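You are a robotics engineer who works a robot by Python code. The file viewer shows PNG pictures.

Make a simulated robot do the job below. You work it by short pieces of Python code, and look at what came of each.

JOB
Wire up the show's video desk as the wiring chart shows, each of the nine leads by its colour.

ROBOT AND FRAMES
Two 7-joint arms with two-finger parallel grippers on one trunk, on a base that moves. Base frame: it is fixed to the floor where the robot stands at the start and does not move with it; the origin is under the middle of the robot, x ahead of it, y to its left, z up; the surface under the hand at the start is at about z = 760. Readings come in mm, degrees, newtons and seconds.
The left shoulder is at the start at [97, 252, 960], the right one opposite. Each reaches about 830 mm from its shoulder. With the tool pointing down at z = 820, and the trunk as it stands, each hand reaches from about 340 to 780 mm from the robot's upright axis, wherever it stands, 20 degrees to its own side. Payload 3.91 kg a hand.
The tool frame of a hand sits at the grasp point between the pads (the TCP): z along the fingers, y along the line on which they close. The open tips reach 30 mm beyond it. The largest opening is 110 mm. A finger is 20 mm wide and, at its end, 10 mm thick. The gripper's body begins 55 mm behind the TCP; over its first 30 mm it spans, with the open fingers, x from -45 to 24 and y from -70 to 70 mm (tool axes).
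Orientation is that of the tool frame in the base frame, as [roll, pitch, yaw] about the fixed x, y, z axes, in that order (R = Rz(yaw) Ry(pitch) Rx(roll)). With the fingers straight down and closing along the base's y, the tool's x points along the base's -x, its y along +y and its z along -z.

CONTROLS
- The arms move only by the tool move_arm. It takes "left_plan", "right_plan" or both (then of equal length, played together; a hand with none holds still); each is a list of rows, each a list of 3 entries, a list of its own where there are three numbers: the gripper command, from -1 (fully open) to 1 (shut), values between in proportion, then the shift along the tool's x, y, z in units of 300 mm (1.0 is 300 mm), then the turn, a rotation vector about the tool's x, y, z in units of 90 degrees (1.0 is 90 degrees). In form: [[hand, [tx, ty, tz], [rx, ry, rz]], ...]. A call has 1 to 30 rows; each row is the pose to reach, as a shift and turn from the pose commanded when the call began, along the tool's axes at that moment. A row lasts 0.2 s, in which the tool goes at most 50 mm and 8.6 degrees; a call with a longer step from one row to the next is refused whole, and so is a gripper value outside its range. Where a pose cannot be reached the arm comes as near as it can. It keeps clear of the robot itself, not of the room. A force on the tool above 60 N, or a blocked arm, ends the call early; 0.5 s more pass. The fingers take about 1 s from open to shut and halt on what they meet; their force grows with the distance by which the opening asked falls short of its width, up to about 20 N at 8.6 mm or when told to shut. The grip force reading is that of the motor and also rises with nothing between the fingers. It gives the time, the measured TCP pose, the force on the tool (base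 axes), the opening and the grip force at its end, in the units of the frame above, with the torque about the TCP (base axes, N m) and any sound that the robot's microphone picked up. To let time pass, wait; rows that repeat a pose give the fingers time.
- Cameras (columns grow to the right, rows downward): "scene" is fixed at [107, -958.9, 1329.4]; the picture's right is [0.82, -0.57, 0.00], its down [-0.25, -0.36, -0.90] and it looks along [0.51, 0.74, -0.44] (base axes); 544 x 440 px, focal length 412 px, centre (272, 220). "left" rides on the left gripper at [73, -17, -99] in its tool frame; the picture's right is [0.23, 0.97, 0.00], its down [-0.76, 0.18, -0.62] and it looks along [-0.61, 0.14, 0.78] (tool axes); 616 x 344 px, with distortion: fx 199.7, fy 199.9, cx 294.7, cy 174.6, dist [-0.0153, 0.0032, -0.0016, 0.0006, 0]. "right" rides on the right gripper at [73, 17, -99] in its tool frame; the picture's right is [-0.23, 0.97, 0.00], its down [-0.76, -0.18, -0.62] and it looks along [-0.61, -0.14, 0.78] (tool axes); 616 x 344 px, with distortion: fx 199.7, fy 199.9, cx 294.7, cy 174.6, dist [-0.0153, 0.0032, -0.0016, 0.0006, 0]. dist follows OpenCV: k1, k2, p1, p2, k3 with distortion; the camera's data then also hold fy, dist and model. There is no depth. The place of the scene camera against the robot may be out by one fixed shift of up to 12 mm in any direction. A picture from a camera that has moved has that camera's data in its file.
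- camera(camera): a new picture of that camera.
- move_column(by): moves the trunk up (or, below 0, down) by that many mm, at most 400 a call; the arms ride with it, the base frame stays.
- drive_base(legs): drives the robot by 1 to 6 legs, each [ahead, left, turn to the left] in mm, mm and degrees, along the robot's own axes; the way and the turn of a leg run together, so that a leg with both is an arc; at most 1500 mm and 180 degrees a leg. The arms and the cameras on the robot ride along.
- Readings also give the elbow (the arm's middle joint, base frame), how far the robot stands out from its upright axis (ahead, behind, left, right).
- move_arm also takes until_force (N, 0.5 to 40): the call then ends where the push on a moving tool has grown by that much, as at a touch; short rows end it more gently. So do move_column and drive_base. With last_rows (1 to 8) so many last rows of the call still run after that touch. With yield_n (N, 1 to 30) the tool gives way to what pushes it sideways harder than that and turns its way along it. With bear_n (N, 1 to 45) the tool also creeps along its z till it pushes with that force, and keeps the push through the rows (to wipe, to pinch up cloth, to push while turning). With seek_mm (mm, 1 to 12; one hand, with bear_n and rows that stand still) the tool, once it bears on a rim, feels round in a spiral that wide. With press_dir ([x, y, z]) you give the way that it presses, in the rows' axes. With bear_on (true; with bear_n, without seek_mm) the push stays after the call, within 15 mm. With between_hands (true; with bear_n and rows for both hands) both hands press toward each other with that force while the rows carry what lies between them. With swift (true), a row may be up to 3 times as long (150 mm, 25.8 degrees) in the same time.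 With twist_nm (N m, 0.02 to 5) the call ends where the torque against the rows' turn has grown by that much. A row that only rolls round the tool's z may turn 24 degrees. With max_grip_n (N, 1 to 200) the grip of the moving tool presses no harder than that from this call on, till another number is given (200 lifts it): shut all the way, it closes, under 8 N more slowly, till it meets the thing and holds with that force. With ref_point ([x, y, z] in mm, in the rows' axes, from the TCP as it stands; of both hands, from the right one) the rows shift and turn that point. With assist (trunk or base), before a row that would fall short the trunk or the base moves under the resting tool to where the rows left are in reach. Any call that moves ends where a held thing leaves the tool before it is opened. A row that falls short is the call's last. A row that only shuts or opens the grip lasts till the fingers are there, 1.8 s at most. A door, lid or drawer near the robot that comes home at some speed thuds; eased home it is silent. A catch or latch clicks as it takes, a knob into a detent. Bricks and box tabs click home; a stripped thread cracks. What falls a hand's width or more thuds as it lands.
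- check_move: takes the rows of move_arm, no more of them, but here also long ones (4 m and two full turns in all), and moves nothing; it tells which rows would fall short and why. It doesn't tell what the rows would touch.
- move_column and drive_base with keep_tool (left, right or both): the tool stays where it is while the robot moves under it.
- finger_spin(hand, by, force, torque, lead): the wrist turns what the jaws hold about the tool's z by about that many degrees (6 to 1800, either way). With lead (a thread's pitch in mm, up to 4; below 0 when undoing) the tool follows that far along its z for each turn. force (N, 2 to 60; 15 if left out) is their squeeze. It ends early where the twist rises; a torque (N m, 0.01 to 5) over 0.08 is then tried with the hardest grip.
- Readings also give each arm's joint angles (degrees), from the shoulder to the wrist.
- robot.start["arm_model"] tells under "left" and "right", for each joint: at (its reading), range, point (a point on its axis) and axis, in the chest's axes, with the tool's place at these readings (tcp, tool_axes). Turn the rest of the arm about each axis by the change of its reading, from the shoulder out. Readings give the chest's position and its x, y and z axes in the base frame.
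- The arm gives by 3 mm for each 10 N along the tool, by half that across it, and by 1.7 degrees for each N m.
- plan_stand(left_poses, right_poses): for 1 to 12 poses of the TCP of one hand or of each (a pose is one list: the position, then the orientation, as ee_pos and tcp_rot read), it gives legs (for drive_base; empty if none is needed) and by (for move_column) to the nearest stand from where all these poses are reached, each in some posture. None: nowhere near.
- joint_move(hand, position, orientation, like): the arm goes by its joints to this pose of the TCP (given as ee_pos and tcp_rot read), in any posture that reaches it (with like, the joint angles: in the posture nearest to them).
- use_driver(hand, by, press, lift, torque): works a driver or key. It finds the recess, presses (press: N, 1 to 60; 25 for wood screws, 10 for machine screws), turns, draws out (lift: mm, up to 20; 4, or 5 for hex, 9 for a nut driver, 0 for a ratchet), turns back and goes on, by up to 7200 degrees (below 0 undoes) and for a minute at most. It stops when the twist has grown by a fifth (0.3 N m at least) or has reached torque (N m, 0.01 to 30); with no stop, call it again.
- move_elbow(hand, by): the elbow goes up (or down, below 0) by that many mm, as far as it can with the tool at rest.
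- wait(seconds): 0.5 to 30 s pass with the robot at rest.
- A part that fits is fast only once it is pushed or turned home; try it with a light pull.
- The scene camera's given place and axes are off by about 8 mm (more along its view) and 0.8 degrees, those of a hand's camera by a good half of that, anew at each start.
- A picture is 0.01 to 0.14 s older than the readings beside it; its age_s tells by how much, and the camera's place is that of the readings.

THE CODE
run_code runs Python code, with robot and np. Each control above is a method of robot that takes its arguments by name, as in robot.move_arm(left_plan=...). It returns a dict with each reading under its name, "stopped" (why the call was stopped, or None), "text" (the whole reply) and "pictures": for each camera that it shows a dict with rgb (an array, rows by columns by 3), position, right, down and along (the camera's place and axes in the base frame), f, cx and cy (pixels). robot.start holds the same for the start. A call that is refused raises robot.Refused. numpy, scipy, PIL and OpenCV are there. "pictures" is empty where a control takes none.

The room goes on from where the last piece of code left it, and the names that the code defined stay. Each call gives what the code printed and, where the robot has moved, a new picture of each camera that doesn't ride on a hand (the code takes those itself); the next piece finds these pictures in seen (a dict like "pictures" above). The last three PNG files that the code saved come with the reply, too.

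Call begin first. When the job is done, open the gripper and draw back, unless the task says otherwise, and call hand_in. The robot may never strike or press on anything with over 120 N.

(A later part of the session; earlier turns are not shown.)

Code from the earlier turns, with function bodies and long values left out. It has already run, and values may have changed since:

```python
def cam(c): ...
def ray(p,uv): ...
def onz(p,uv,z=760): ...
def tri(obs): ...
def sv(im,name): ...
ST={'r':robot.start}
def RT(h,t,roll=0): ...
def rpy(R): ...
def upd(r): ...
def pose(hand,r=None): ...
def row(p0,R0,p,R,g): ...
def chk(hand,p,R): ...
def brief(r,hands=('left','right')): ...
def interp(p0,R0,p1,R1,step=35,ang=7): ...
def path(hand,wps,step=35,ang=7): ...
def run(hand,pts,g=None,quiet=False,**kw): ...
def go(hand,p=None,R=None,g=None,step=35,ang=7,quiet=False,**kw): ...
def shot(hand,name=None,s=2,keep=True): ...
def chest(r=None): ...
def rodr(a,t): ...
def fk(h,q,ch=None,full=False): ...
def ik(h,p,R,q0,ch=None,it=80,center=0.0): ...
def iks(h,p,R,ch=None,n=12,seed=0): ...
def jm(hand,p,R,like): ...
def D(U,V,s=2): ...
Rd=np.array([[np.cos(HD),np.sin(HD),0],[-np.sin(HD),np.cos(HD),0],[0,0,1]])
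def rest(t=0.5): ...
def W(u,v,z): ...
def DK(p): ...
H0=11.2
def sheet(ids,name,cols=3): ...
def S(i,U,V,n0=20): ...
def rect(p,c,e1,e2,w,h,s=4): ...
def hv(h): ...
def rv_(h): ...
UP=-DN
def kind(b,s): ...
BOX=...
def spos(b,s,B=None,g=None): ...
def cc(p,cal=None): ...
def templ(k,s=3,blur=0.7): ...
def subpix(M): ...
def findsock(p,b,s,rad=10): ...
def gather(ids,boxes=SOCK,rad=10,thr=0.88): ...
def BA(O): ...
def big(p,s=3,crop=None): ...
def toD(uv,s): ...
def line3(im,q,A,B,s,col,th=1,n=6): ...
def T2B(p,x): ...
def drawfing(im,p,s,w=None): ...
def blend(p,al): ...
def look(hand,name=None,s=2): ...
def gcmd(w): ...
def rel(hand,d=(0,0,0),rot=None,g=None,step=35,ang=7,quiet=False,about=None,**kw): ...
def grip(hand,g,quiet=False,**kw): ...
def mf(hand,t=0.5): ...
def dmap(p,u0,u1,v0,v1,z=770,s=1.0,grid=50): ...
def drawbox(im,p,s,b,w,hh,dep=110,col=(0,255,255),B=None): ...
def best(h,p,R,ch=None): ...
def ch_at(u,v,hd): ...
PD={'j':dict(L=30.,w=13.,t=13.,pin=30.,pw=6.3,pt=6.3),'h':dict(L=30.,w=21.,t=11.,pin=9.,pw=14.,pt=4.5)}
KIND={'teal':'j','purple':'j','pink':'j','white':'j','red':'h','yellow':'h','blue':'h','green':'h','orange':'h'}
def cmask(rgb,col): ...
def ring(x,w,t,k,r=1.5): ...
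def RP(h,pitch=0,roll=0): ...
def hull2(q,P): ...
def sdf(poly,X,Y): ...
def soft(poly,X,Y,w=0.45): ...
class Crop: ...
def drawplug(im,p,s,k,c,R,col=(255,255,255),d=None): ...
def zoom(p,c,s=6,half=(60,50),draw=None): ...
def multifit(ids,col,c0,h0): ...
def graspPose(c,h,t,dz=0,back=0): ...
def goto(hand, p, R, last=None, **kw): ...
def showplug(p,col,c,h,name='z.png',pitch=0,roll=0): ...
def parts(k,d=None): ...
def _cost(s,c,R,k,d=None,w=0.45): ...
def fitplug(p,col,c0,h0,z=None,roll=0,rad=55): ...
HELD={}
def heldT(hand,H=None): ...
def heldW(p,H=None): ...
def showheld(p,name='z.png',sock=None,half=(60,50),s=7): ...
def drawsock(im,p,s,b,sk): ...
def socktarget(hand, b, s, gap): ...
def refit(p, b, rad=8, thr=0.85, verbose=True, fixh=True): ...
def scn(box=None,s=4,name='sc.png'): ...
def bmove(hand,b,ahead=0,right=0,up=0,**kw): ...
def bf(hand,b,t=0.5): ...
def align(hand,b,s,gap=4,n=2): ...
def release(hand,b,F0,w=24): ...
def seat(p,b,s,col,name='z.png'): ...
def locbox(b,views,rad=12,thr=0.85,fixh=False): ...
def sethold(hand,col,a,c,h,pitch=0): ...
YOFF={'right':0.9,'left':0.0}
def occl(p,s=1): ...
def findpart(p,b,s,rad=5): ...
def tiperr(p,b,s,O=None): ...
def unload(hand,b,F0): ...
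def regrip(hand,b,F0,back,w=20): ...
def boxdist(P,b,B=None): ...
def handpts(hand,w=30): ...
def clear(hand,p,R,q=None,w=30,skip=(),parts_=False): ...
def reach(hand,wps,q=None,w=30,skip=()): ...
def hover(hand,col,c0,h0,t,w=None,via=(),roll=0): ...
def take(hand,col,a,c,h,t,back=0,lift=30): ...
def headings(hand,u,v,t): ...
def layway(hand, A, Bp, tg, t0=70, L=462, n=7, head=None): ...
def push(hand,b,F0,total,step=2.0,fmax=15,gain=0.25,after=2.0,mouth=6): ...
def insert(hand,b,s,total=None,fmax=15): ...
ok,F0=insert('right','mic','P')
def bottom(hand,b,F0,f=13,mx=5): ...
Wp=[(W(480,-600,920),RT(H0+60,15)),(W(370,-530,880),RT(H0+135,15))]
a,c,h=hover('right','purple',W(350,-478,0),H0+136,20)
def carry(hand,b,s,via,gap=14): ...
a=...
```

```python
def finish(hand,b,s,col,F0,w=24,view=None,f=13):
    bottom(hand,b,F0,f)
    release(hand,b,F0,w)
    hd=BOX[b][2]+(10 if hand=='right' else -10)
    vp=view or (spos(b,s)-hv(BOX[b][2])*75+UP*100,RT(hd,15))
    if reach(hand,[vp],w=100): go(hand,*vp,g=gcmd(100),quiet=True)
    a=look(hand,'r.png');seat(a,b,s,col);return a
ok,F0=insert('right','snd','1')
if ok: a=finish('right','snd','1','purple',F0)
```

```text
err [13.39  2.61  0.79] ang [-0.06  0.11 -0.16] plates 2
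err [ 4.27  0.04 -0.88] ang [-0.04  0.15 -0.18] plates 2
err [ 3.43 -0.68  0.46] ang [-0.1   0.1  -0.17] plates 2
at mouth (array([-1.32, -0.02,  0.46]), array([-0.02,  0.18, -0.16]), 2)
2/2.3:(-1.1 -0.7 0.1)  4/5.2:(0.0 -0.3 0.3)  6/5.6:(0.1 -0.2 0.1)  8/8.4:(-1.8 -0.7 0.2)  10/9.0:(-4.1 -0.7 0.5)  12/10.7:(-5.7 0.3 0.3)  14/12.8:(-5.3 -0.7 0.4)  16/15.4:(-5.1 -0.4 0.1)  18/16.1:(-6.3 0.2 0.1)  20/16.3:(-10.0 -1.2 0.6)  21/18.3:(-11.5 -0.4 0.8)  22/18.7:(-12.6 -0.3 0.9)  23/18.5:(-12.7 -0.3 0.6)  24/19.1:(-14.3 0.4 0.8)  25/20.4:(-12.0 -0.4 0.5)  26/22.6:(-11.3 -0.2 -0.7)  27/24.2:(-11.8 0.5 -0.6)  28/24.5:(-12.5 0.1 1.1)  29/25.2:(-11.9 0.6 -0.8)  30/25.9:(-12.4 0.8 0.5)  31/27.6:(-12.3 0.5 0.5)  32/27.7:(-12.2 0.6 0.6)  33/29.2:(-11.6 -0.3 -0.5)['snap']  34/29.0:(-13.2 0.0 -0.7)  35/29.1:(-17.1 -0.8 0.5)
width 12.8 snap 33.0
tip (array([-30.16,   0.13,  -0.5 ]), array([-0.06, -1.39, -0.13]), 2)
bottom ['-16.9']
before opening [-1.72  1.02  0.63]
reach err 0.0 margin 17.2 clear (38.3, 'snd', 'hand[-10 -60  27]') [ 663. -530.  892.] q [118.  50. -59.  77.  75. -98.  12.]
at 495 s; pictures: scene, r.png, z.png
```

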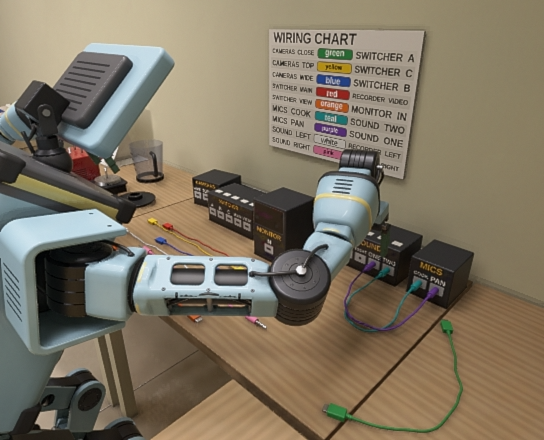

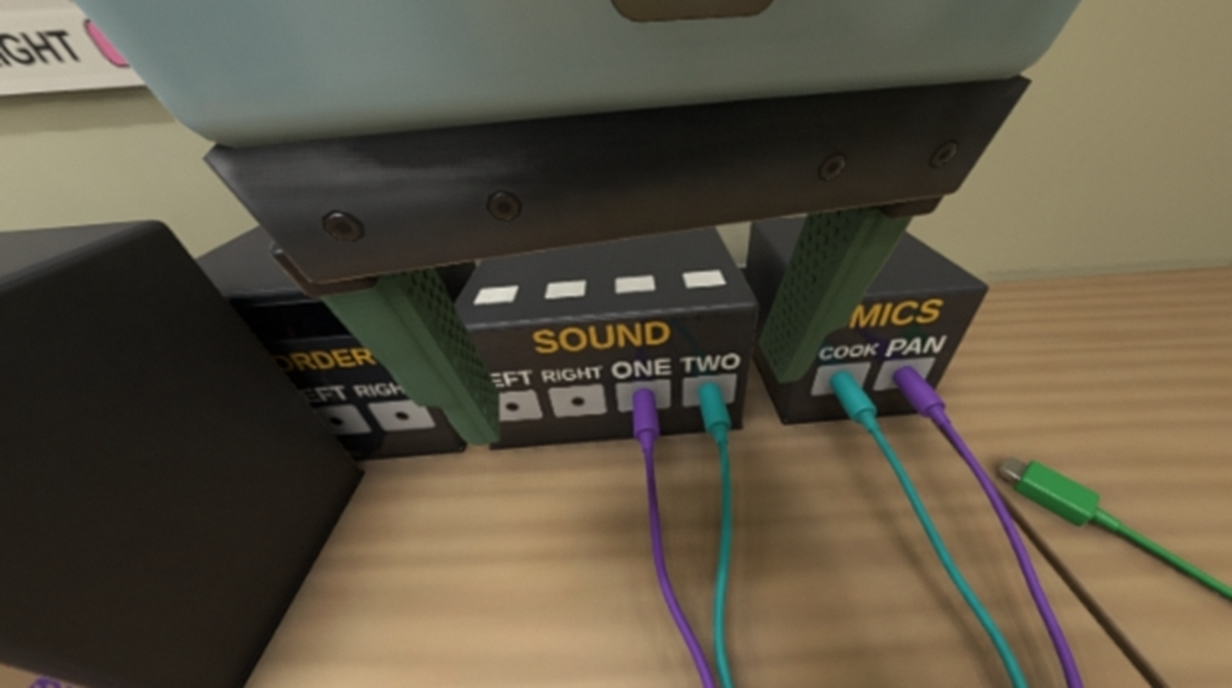

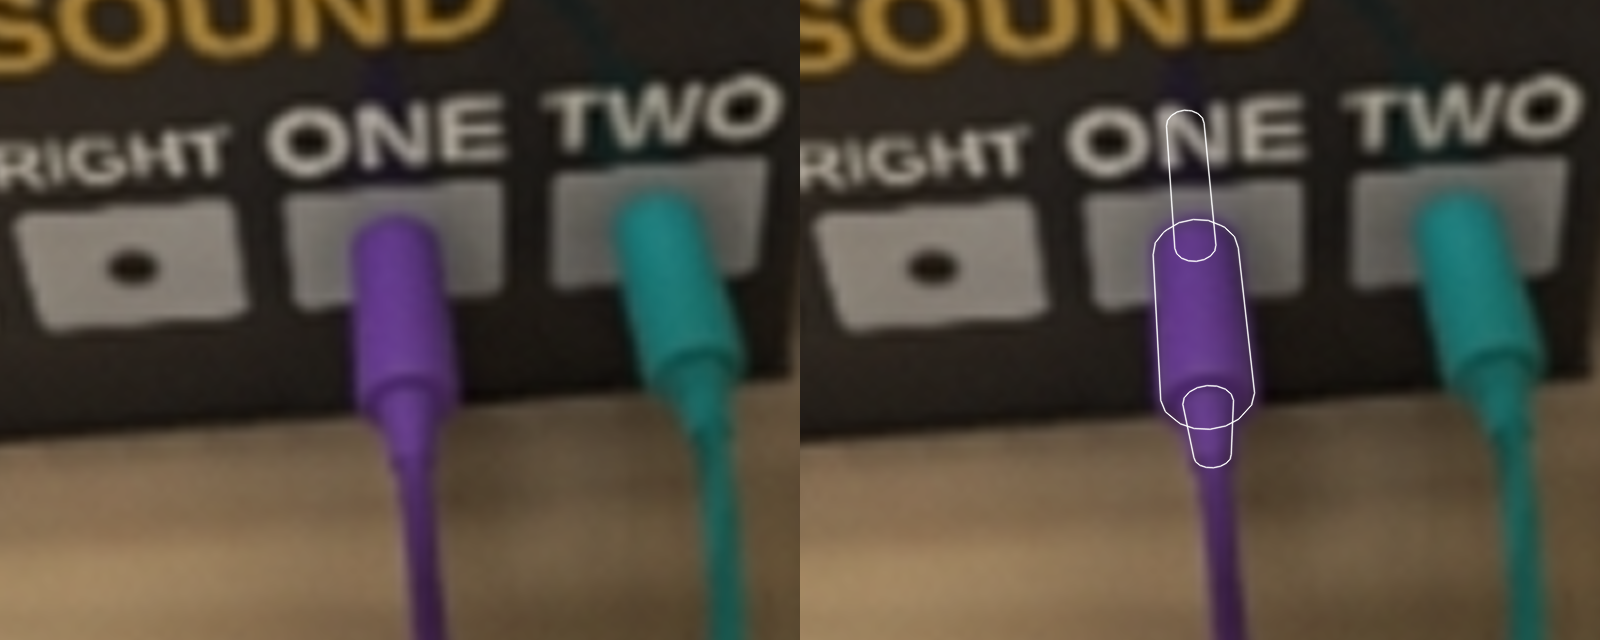

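```python
ps=cam('scene')
def onv(p,uv,v):
    o=DK(p['position']);d=Rd@ray(p,uv);return o+d*(v-o[1])/d[1]
for uv in[(173,62),(150,48),(120,105),(85,128),(135,208),(120,222)]:
    print(uv,onv(ps,uv,-230),onv(ps,uv,-130),onv(ps,uv,-30))
print(ST['r']['chest position'],ST['r']['trunk travel left (down, up)'])
for hand in('left','right'):
    for t in(16,22):
        p,R=graspPose(W(533,-346,768),H0-87,t);q,e,mg=best(hand,p,R);print(hand,t,round(e),round(mg),clear(hand,p,R,q,31))
```

```text
(173, 62) [ 392.63 -230.   1257.14] [ 457.42 -130.   1247.27] [ 522.22  -30.   1237.39]
(150, 48) [ 346.52 -230.   1284.  ] [ 405.01 -130.   1277.8 ] [ 463.5   -30.   1271.59]
(120, 105) [ 271.86 -230.   1191.33] [ 320.14 -130.   1172.45] [ 368.43  -30.   1153.57]
(85, 128) [ 201.76 -230.   1161.26] [ 240.46 -130.   1138.27] [ 279.16  -30.   1115.29]
(135, 208) [ 269.28 -230.    987.25] [ 317.2  -130.    940.47] [365.13 -30.   893.7 ]
(120, 222) [ 233.53 -230.    968.17] [ 276.57 -130.    918.78] [319.61 -30.   869.4 ]
[99.5, -115.8, 1001.0] [-247.0, 267.0]
left 16 0 6 (4.0, 'mon', 'hand[-27  56 -85]')
left 22 0 10 (3.8, 'mon', 'hand[-45  56 -85]')
right 16 0 19 (4.0, 'mon', 'hand[-27  56 -85]')
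right 22 0 17 (3.8, 'mon', 'hand[-45  56 -85]')
at 495 s; pictures: none, as the robot has not moved
```

```python
for u,v,hh,t in((360,-160,90,20),(360,-160,70,20),(360,-160,110,20)):
    p,R=graspPose(W(u,v,768),H0+hh,t);print(hh,best('right',p,R)[1:],chk('right',p,R)['text'])
a,c,h=hover('right','red',W(533,-346,0),H0-82,18,w=30,via=[(W(540,-480,930),RT(H0-30,18)),(W(500,-370,870),RT(H0-78,18))])
```

```text
90 (np.float64(2.449143102253956e-13), np.float64(10.679618260072402)) every row is in reach
70 (np.float64(2.2609952678632432e-13), np.float64(6.88316291646845)) every row is in reach
110 (np.float64(4.603755771129131e-13), np.float64(15.553296823197456)) every row is in reach
reach err 0.0 margin 8.2 clear (2.9, 'mon', 'hand[-45  56 -85]') [ 532. -340.  826.] q [ 136.   34. -105.  103.   87.  -94.  150.]
fit [ 536.22 -344.78  768.  ] h -76.3 sc 0.82
reach err 0.0 margin 5.0 clear (0.5, 'mon', 'hand[ -45   56 -105]') [ 536. -339.  807.] q [ 127.   35.  -93.  101.   82. -103.  153.]
NOT GOING
at 499 s; pictures: scene, z.png
```

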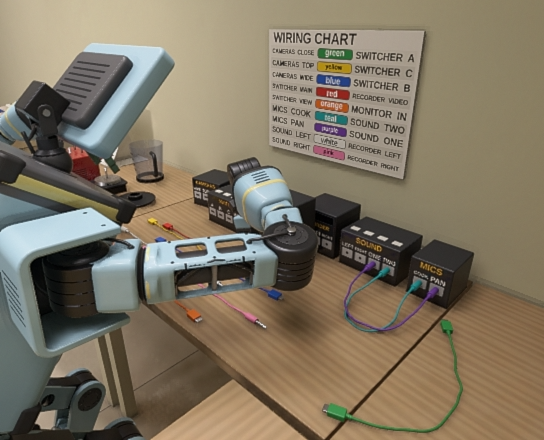

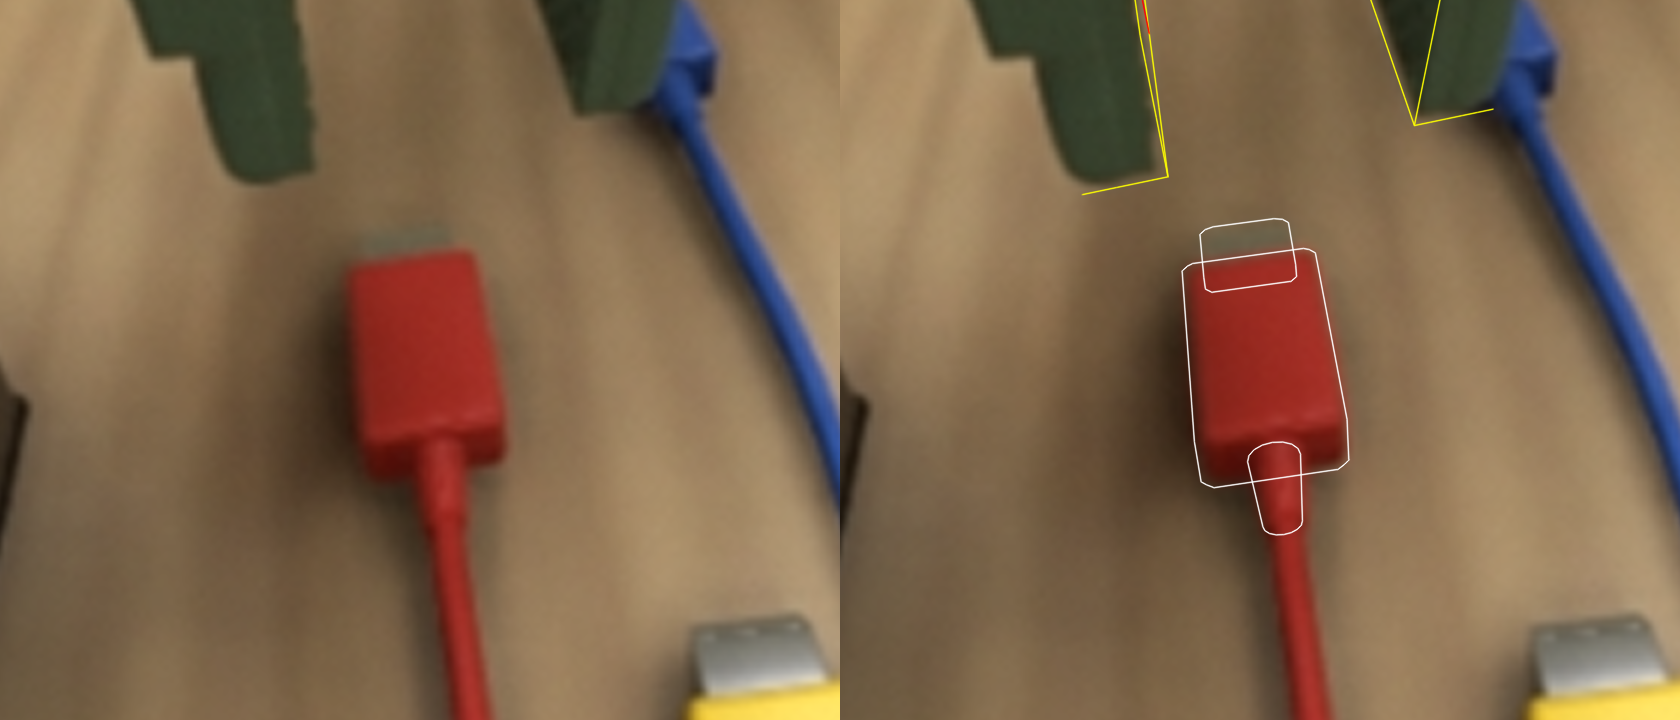

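```python
c2=c-hv(H0)*8;h2=H0-82
p,R=graspPose(c2,h2,18,dz=10)
if reach('right',[(p,R),graspPose(c2,h2,18)],w=44):
    grip('right',gcmd(44),quiet=True)
    goto('right',p,R,a,quiet=True,step=10,until_force=4)
    r=rel('right',[0,0,-14],step=1.5,until_force=2.5,quiet=True)
    r=grip('right',1.0,quiet=True);print(r['right_width'])
    r=rel('right',UP*30-hv(H0)*12,step=10,quiet=True)
    a=look('right');HELD['right']=dict(col='red',c=RT(h2,18).T@(np.r_[c2[:2],768]-graspPose(c2,h2,18)[0])+[0,.9,0],t=18);showheld(a)
```

```text
reach err 0.0 margin 5.0 clear (5.6, 'mon', 'hand[-45  56 -85]') [ 529. -341.  830.] q [ 129.   36.  -96.  104.   82. -101.  150.]
t=504.2 stopped=stopped in row 9 (right hand): the force on the tool changed by as much as was asked; the commanded pose now lies on the row's line, as far along as the tool got
 right p=[582.6, -228.5, 791.3] rpy=[-179.8, 17.9, 109.2] F=[0.1, -0.2, -0.4] T=[-0.01, 0.01, 0.01] w=43.8 gf=0.2 q=[127.7, 35.5, -94.3, 103.7, 81.4, -102.0, 149.6]
 extra: {"right joints allow a turn about the tool's z of": [20.0, -320.0], 'stopped in row 9 (right hand)': "the force on the tool changed by as much as was asked; the commanded pose now lies on the row's line, as far along as the tool got"}
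19.1
at 507 s; pictures: scene, z.png
```

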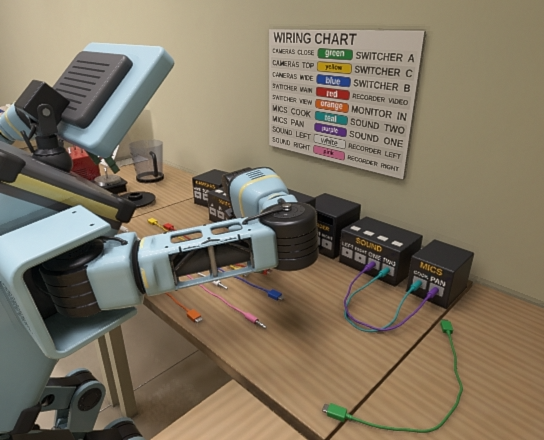

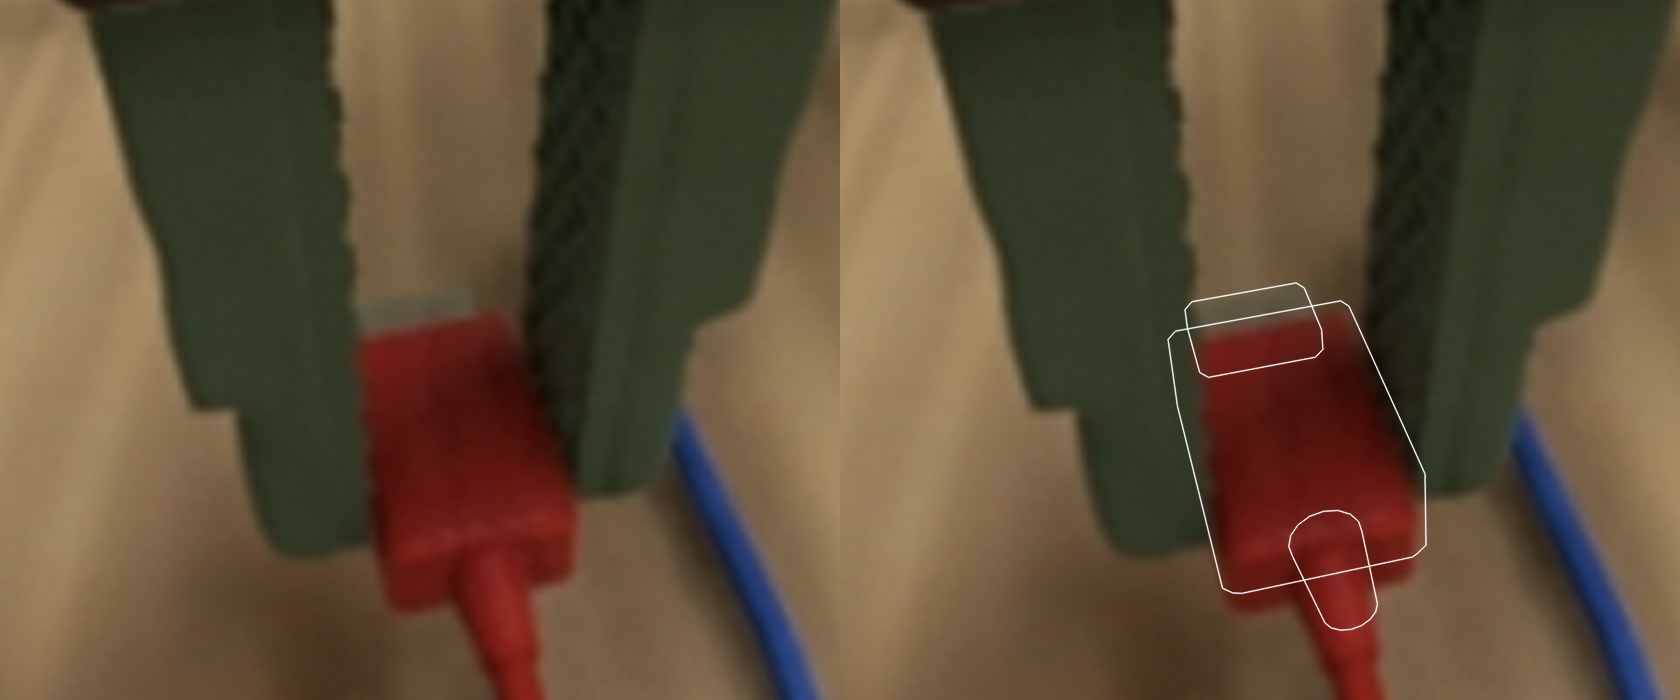

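```python
PD['h'].update(w=19.,t=10.5)
Wp=[(W(515,-420,880),RT(H0-60,18)),(W(560,-440,1000),RT(H0-35,35)),(W(575,-430,1130),RT(H0-10,55)),(W(575,-430,1250),RT(H0,70))]
if reach('right',Wp,w=19):
    r=run('right',path('right',Wp,step=14,ang=3)); r=rest(1.5)
```

```text
reach err 0.0 margin 13.1 clear (20.2, 'mon', 'hand[-45  56 -85]') [ 516. -352.  831.] q [151.  51. -59. 102.  62. -89.  44.]
t=515.3 stopped=None
 right p=[646.2, -309.9, 1250.0] rpy=[-179.8, 69.8, -168.4] F=[-0.5, -0.3, 0.2] T=[0.0, 0.02, -0.01] w=19.2 gf=20.3 q=[153.3, 51.1, -62.5, 101.6, 63.6, -87.4, 44.5]
 extra: {"right joints allow a turn about the tool's z of": [150.0, -220.0]}
at 517 s; pictures: scene
```

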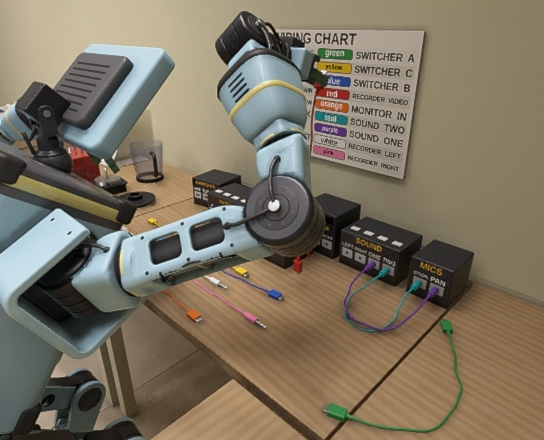

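```python
Wp=layway('right',(352,-625),(356,-195,770),18,t0=65,L=440,head=H0+85)
for p,R in Wp: print(DK(p))
top=(Wp[0][0]+UP*35,Wp[0][1])
end=graspPose(W(356,-180,768),H0+88,18,dz=3)
via=[(W(470,-600,1260),RT(H0+40,68)),top]
if reach('right',via+Wp+[end],w=19):
    r=run('right',path('right',via,step=12,ang=3)); r=rest(2.5); scn((200,200,420,440),4)
```

```text
[ 354.52 -596.2  1220.5 ]
[ 355.16 -534.02 1190.44]
[ 355.8  -471.78 1154.9 ]
[ 356.44 -409.56 1116.03]
[ 357.07 -347.41 1074.38]
[ 357.7  -285.31 1027.78]
[ 358.33 -223.25  968.03]
reach err 7.5 margin 0.0 clear (167.6, 'mon', 'arm') [ 356. -186.  795.] q [118.  35. -83. 136.  82. -78.  12.]
at 517 s; pictures: none, as the robot has not moved
```

```python
def diag(hand,wps):
    q=np.array(ST['r'][hand+'_joint angles'])
    for k,(p,R) in enumerate(path(hand,wps,step=50,ang=12)):
        q,e,mg=ik(hand,p,R,q,it=30,center=0.03)
        if mg<4: print(k,DK(p).round(),round(e,1),q.round())
diag('right',via+Wp+[end])
Wp=layway('right',(352,-625),(356,-195,770),22,t0=80,L=440,head=H0+80)
top=(Wp[0][0]+UP*35,Wp[0][1]);via=[(W(470,-600,1260),RT(H0+40,72)),top]
reach('right',via+Wp+[end],w=19)
```

```text
7 [ 383. -597. 1257.] 0.0 [ 149.   68.  -40.   65.  137. -115.  -27.]
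8 [ 355. -596. 1256.] 7.5 [ 170.   73.  -74.   65.  156. -115.  -37.]
9 [ 355. -596. 1220.] 0.0 [ 159.   77.  -65.   71.  155. -114.  -38.]
reach err 0.0 margin 3.7 clear (167.3, 'mon', 'arm') [ 356. -186.  795.] q [111.  34. -76. 136.  81. -85.  11.]
at 517 s; pictures: none, as the robot has not moved
```

```python
r=run('right',path('right',via,step=12,ang=3)); r=rest(2.5); scn((200,200,420,440),4,'sc0.png')
r=run('right',path('right',Wp[:4],step=12,ang=3)); r=rest(0.5); scn((200,200,420,440),4)
```

```text
t=527.8 stopped=None
 right p=[464.8, -518.7, 1255.1] rpy=[178.7, 80.1, -89.9] F=[0.8, -0.7, -0.4] T=[-0.03, 0.03, 0.04] w=19.2 gf=20.2 q=[136.1, 77.4, -36.5, 73.0, 156.0, -103.0, -30.6]
 extra: {"right joints allow a turn about the tool's z of": [210.0, -160.0]}
t=535.6 stopped=None
 right p=[431.0, -331.8, 1115.8] rpy=[-179.8, 64.0, -88.7] F=[0.1, 0.0, -1.3] T=[-0.01, 0.0, 0.0] w=19.2 gf=19.8 q=[117.5, 87.3, -38.8, 120.2, 151.1, -72.1, -32.6]
 extra: {"right joints allow a turn about the tool's z of": [200.0, -140.0]}
at 536 s; pictures: scene, sc0.png, sc.png
```

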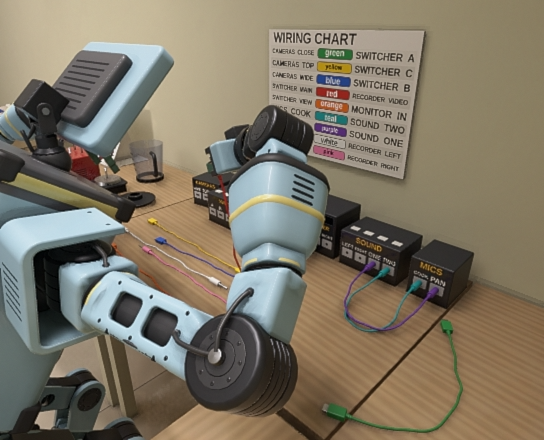

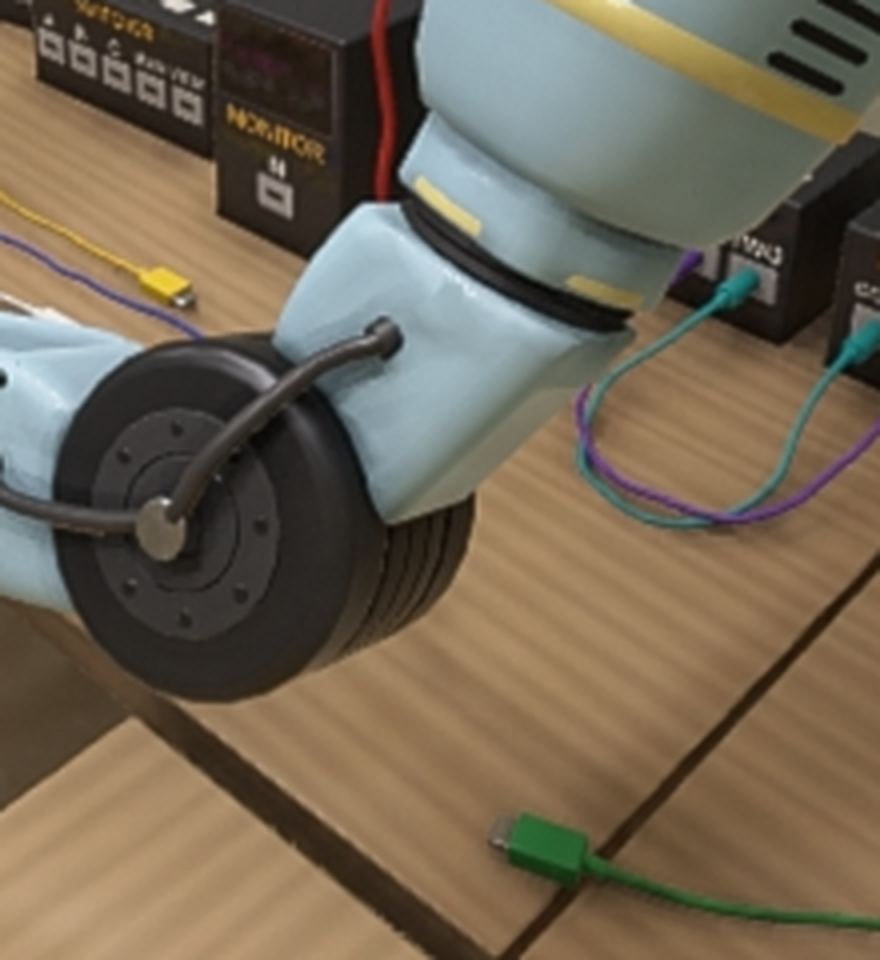

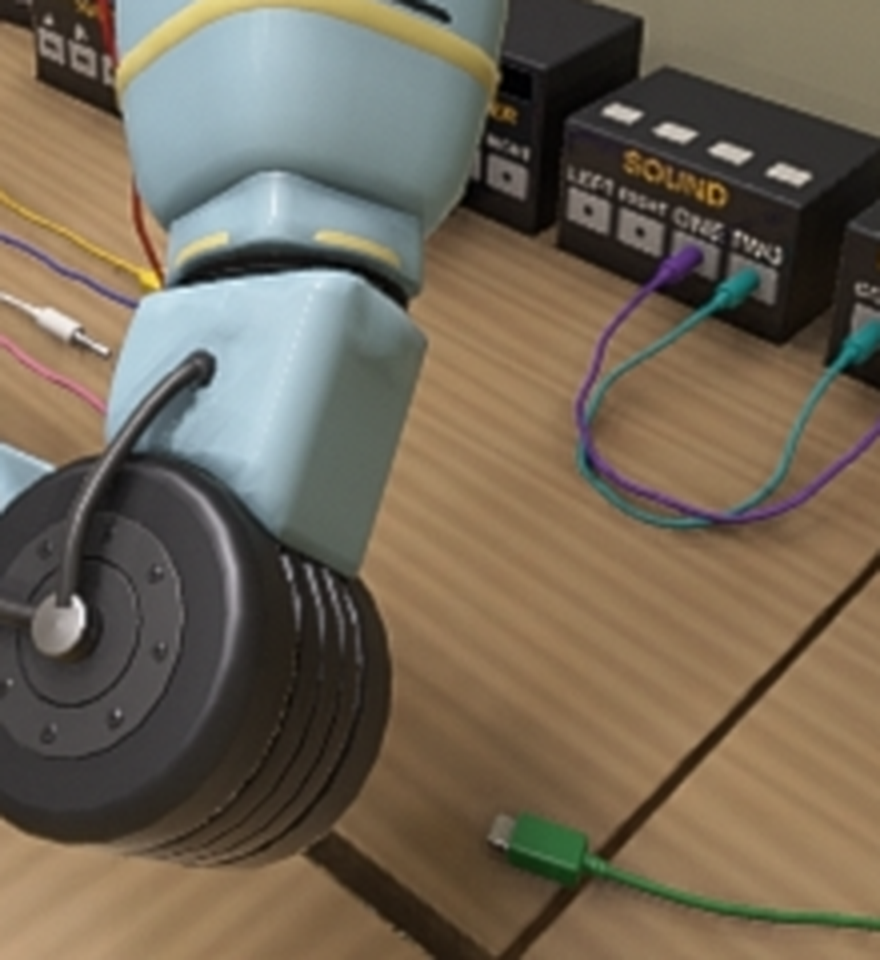

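```python
r=run('right',path('right',Wp[4:]+[(end[0]+UP*8,end[1])],step=12,ang=3))
if not any('reach' in k for k in r):
    r=rel('right',[0,0,-13],step=1.5,until_force=2.5,quiet=True)
    grip('right',gcmd(32),quiet=True);HELD.pop('right')
    r=rel('right',UP*40,step=10,quiet=True)
    Wp=[(W(420,-330,900),RT(H0+70,15)),(W(430,-560,960),RT(H0+100,5))]
    if reach('right',Wp): r=run('right',path('right',Wp),g=-1,quiet=True)
    a=look('right');sv(dmap(a,250,560,-700,0,z=768,s=2),'m1.png')
```

```text
t=544.5 stopped=None
 right p=[385.6, -111.4, 802.5] rpy=[-179.7, 18.1, -80.6] F=[0.6, -0.4, 0.4] T=[0.0, 0.03, 0.0] w=19.0 gf=19.4 q=[116.8, 34.8, -82.3, 135.4, 82.2, -79.4, 11.9]
 extra: {"right joints allow a turn about the tool's z of": [160.0, -180.0]}
t=546.1 stopped=stopped in row 6 (right hand): the force on the tool changed by as much as was asked; the commanded pose now lies on the row's line, as far along as the tool got
 right p=[385.1, -112.8, 797.2] rpy=[-179.7, 18.2, -80.6] F=[0.6, -0.5, 0.0] T=[0.01, -0.01, -0.01] w=19.0 gf=20.2 q=[116.2, 35.1, -82.7, 135.6, 81.4, -79.1, 11.7]
 extra: {"right joints allow a turn about the tool's z of": [160.0, -180.0], 'stopped in row 6 (right hand)': "the force on the tool changed by as much as was asked; the commanded pose now lies on the row's line, as far along as the tool got"}
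reach err 0.0 margin 3.0 clear (118.9, 'mon', 'hand[-45 -54 -57]') [ 420. -330.  900.] q [ 139.   78.  -76.  108.  106. -112.  -65.]
at 551 s; pictures: scene, m1.png
```

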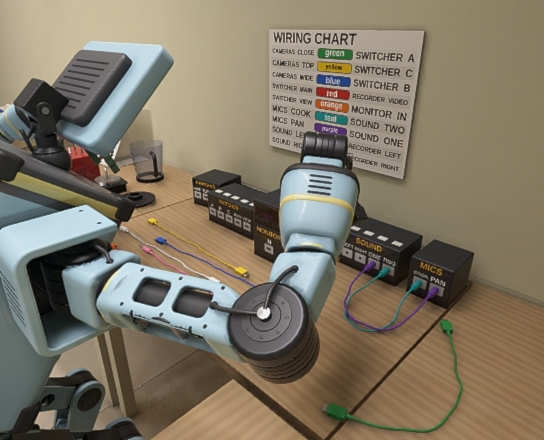

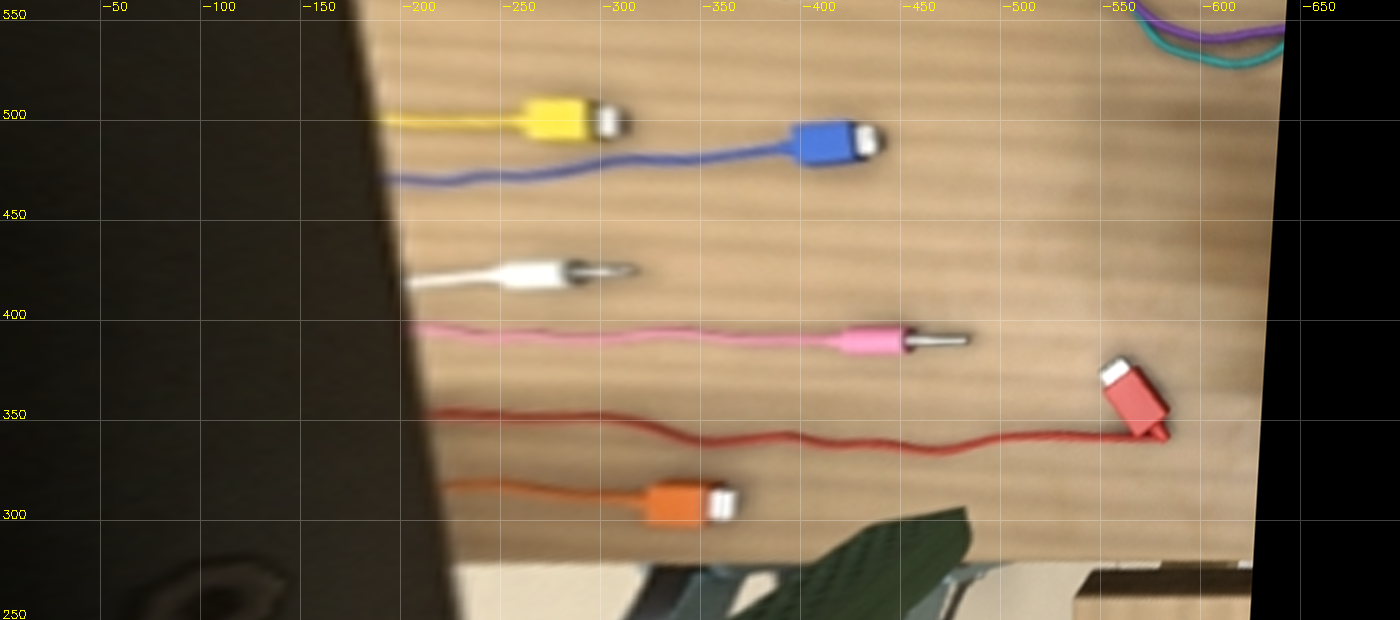

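```python
Wp=[(W(470,-520,980),RT(H0+20,25))]
if reach('right',Wp): r=run('right',path('right',Wp),quiet=True)
Wp=[(W(560,150,900),RT(H0,25)),(W(650,138,805),RT(H0,28))]
if reach('left',Wp,w=70):
    r=run('left',path('left',Wp),g=gcmd(70),quiet=True)
    a=look('left','r.png');locbox('cam',[a])
    for k in range(4):
        r=rel('left',hv(H0)*12,step=2,until_force=24,quiet=True);print(DK(pose('left')[0]),r['left_ft_force'],mf('left'))
        if r['stopped']: break
    a=look('left','r2.png')
```

```text
reach err 0.0 margin 2.2 clear (183.2, 'mon', 'hand[-10  25  27]') [ 470. -520.  980.] q [131.  80. -65. 118.  97. -92.  20.]
reach err 0.0 margin 9.8 clear (18.3, 'cam', 'hand[-10  45  27]') [650. 138. 805.] q [121.  48. -87.  96.  65. -72.  51.]
cam face [700.16 126.74] h 20.9 n 2 res 0.03 | from start [ 0.37 -0.2 ] 0.4 mm -0.1 deg
[661.45 138.77 806.6 ] [-0.6, 0.1, 0.4] [ 0.39 -0.59  0.38]
[669.35 138.53 805.2 ] [-9.3, -2.0, 1.6] [-9.19 -1.38  1.41]
[682.52 137.55 804.9 ] [-9.2, -1.6, -0.8] [-7.78 -2.34 -0.27]
[693.38 136.83 804.  ] [-10.4, -1.5, 0.7] [-10.    -1.8    0.42]
at 567 s; pictures: scene, r.png, r2.png
```

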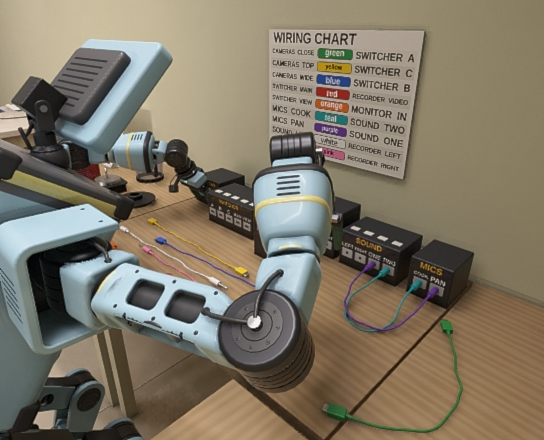

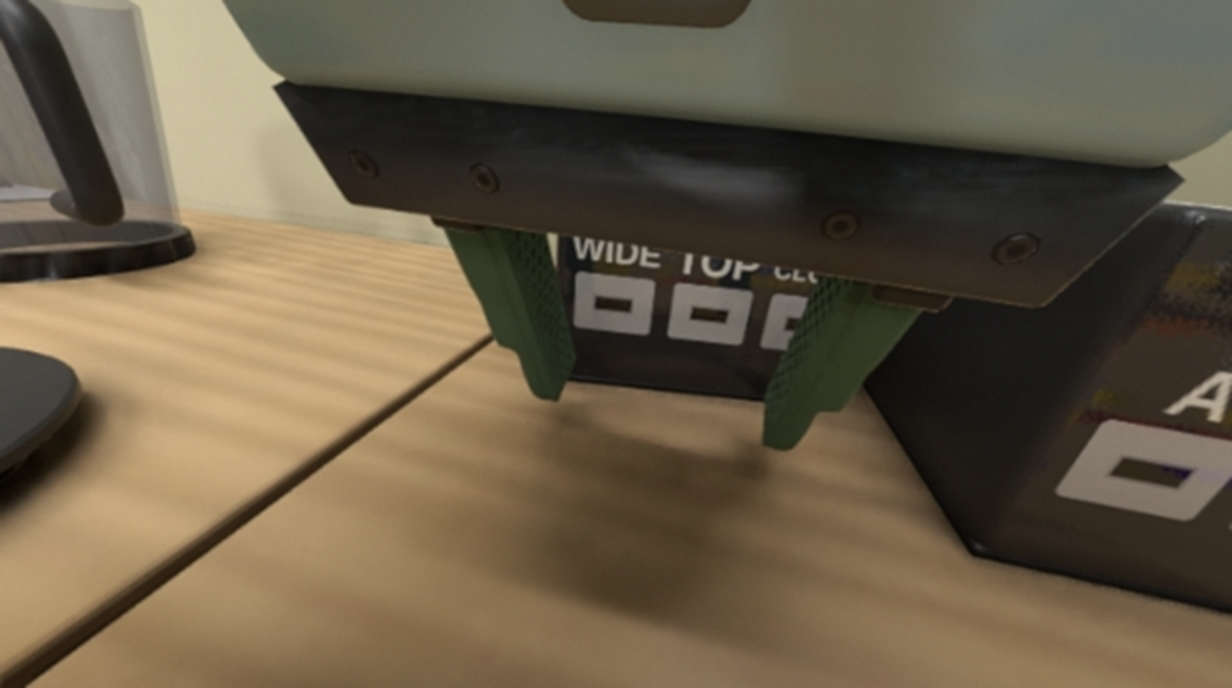

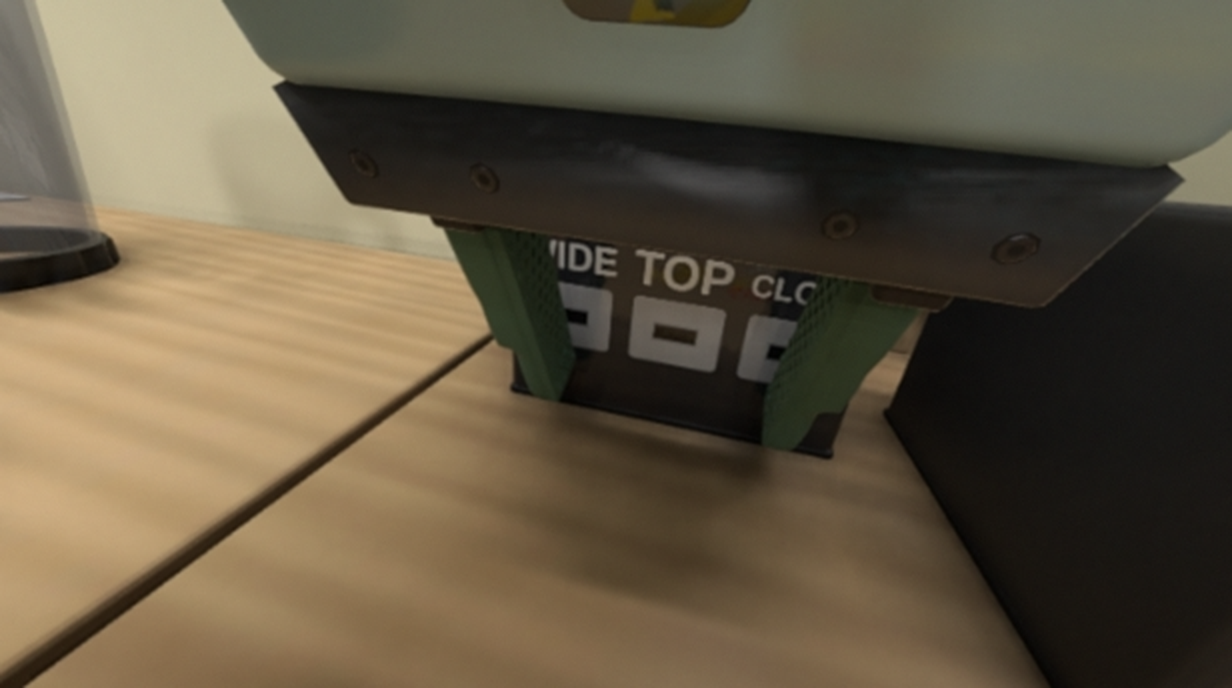

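```python
r=rel('left',hv(H0)*16,step=1.5,until_force=9,quiet=True);print(DK(pose('left')[0]),r['left_ft_force'],mf('left'))
r=rel('left',-hv(H0)*45+UP*45,step=15,g=-1,quiet=True)
a=look('left','r.png');BOX['cam']=np.r_[W(725,138,0)[:2],H0];locbox('cam',[a]);
r=go('left',W(620,120,900),RT(H0-15,20),quiet=True);b=look('left');locbox('cam',[a,b]);locbox('sw',[a,b])
```

```text
t=568.2 stopped=stopped in row 5 (left hand): the force on the tool changed by as much as was asked; the commanded pose now lies on the row's line, as far along as the tool got
 left p=[656.6, 270.1, 803.1] rpy=[-180.0, 27.4, -168.9] F=[-3.9, -0.5, 1.0] T=[-0.02, 0.08, 0.02] w=70.0 gf=0.1 q=[125.6, 40.9, -93.3, 82.1, 71.1, -66.3, 45.7]
 extra: {"left joints allow a turn about the tool's z of": [220.0, -130.0], 'stopped in row 5 (left hand)': "the force on the tool changed by as much as was asked; the commanded pose now lies on the row's line, as far along as the tool got"}
[696.56 137.42 803.1 ] [-3.9, -0.5, 1.0] [-3.79 -0.79  0.26]
cam face [719.51 137.99] h 11.0 n 3 res 0.08 | from start [20.55  1.26] 20.6 mm -10.0 deg
cam face [719.79 138.  ] h 11.0 n 6 res 0.18 | from start [20.83  1.21] 20.9 mm -10.0 deg
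sw face [643.2  -65.55] h 12.8 n 4 res 0.44 | from start [0.79 0.42] 0.9 mm 0.6 deg
at 572 s; pictures: scene, r.png
```

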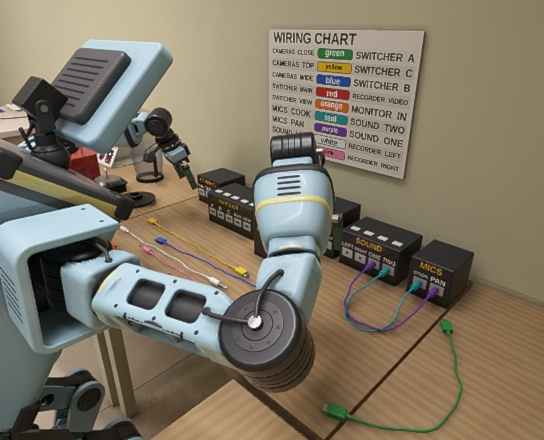

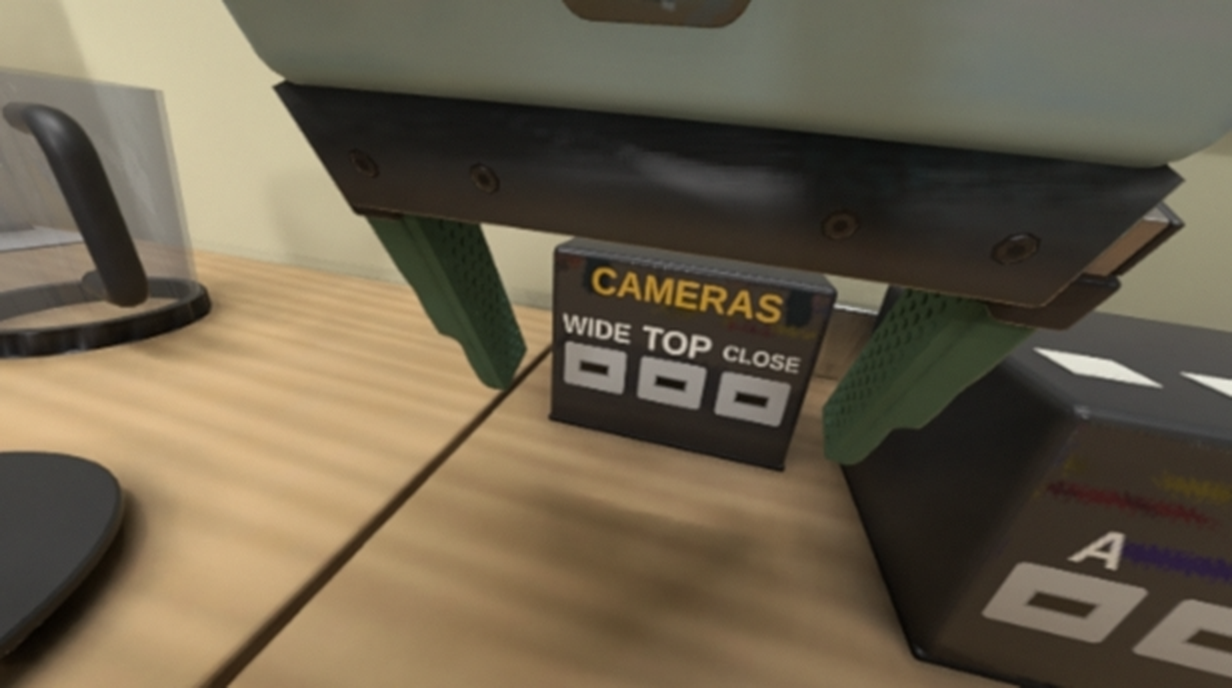

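```python
a,c,h=hover('left','yellow',W(497,147,0),H0+90,20,w=32,via=[(W(530,130,900),RT(H0+45,20))])
```

```text
reach err 0.0 margin 13.3 clear (59.0, 'sw', 'hand[-10 -26  27]') [609. 122. 900.] q [ 137.   45. -107.  111.   85.  -96.  155.]
fit [497.29 147.18 767.75] h 101.9 sc 0.87
reach err 0.0 margin 7.7 clear (94.8, 'sw', 'hand[  79  -15 -107]') [497. 140. 792.] q [ 129.   46.  -98.  111.   82. -102.  155.]
fit [497.13 147.23 767.75] h 101.0 sc 0.81
at 578 s; pictures: scene, z.png
```

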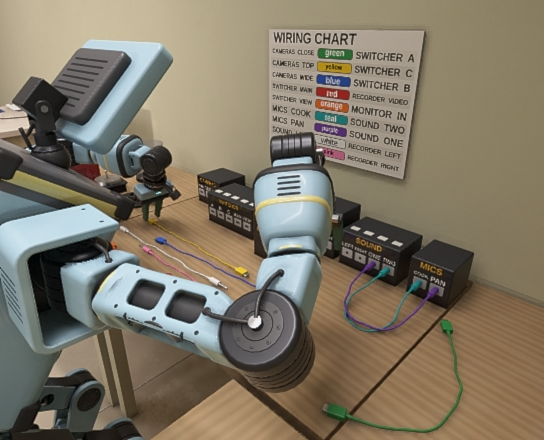

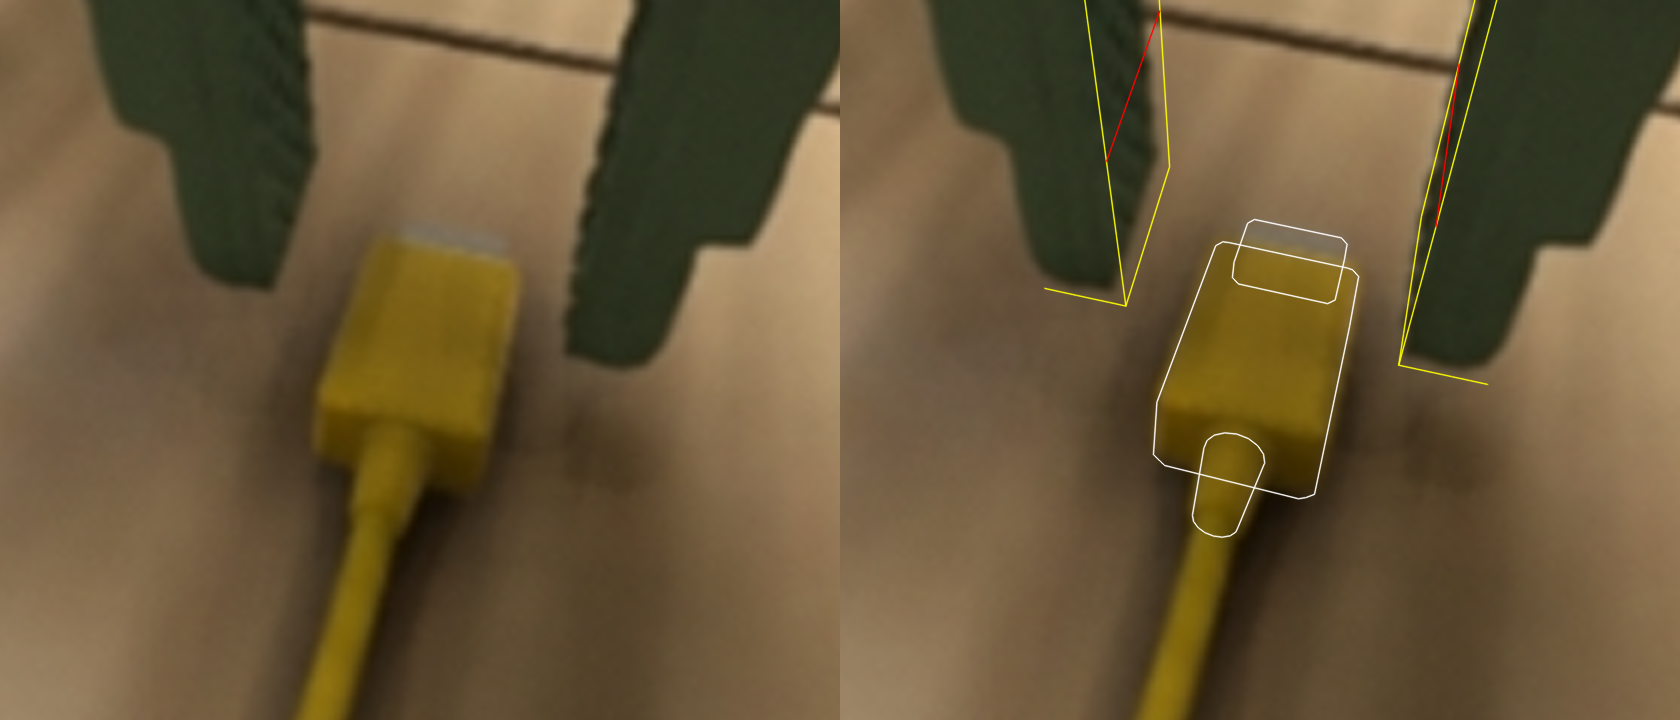

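```python
YOFF['left']=0.4
a=take('left','yellow',a,c,h,20);sv(showheld(a,None),'z0.png')
if ST['r']['left_width']>17:
    a=carry('left','cam','T',[(W(540,225,850),RT(H0+55,20)),(W(610,190,850),RT(H0+15,20))])
```

```text
touch True dz -0.5
in tool [ 1.81 -0.29 25.19] dh -1.4 ahead 6.9
width 19.1
width 19.2
reach err 0.0 margin 11.5 clear (9.0, 'cam', 'hand[-10 -11  27]') [692. 138. 825.] q [127.  38. -90.  76.  78. -75.  39.]
(array([14.33, -0.79,  0.29]), array([0.01, 0.14, 0.15]), 'part 0.98 0.39') width 19.1
at 589 s; pictures: scene, z0.png, r.png, z.png
```

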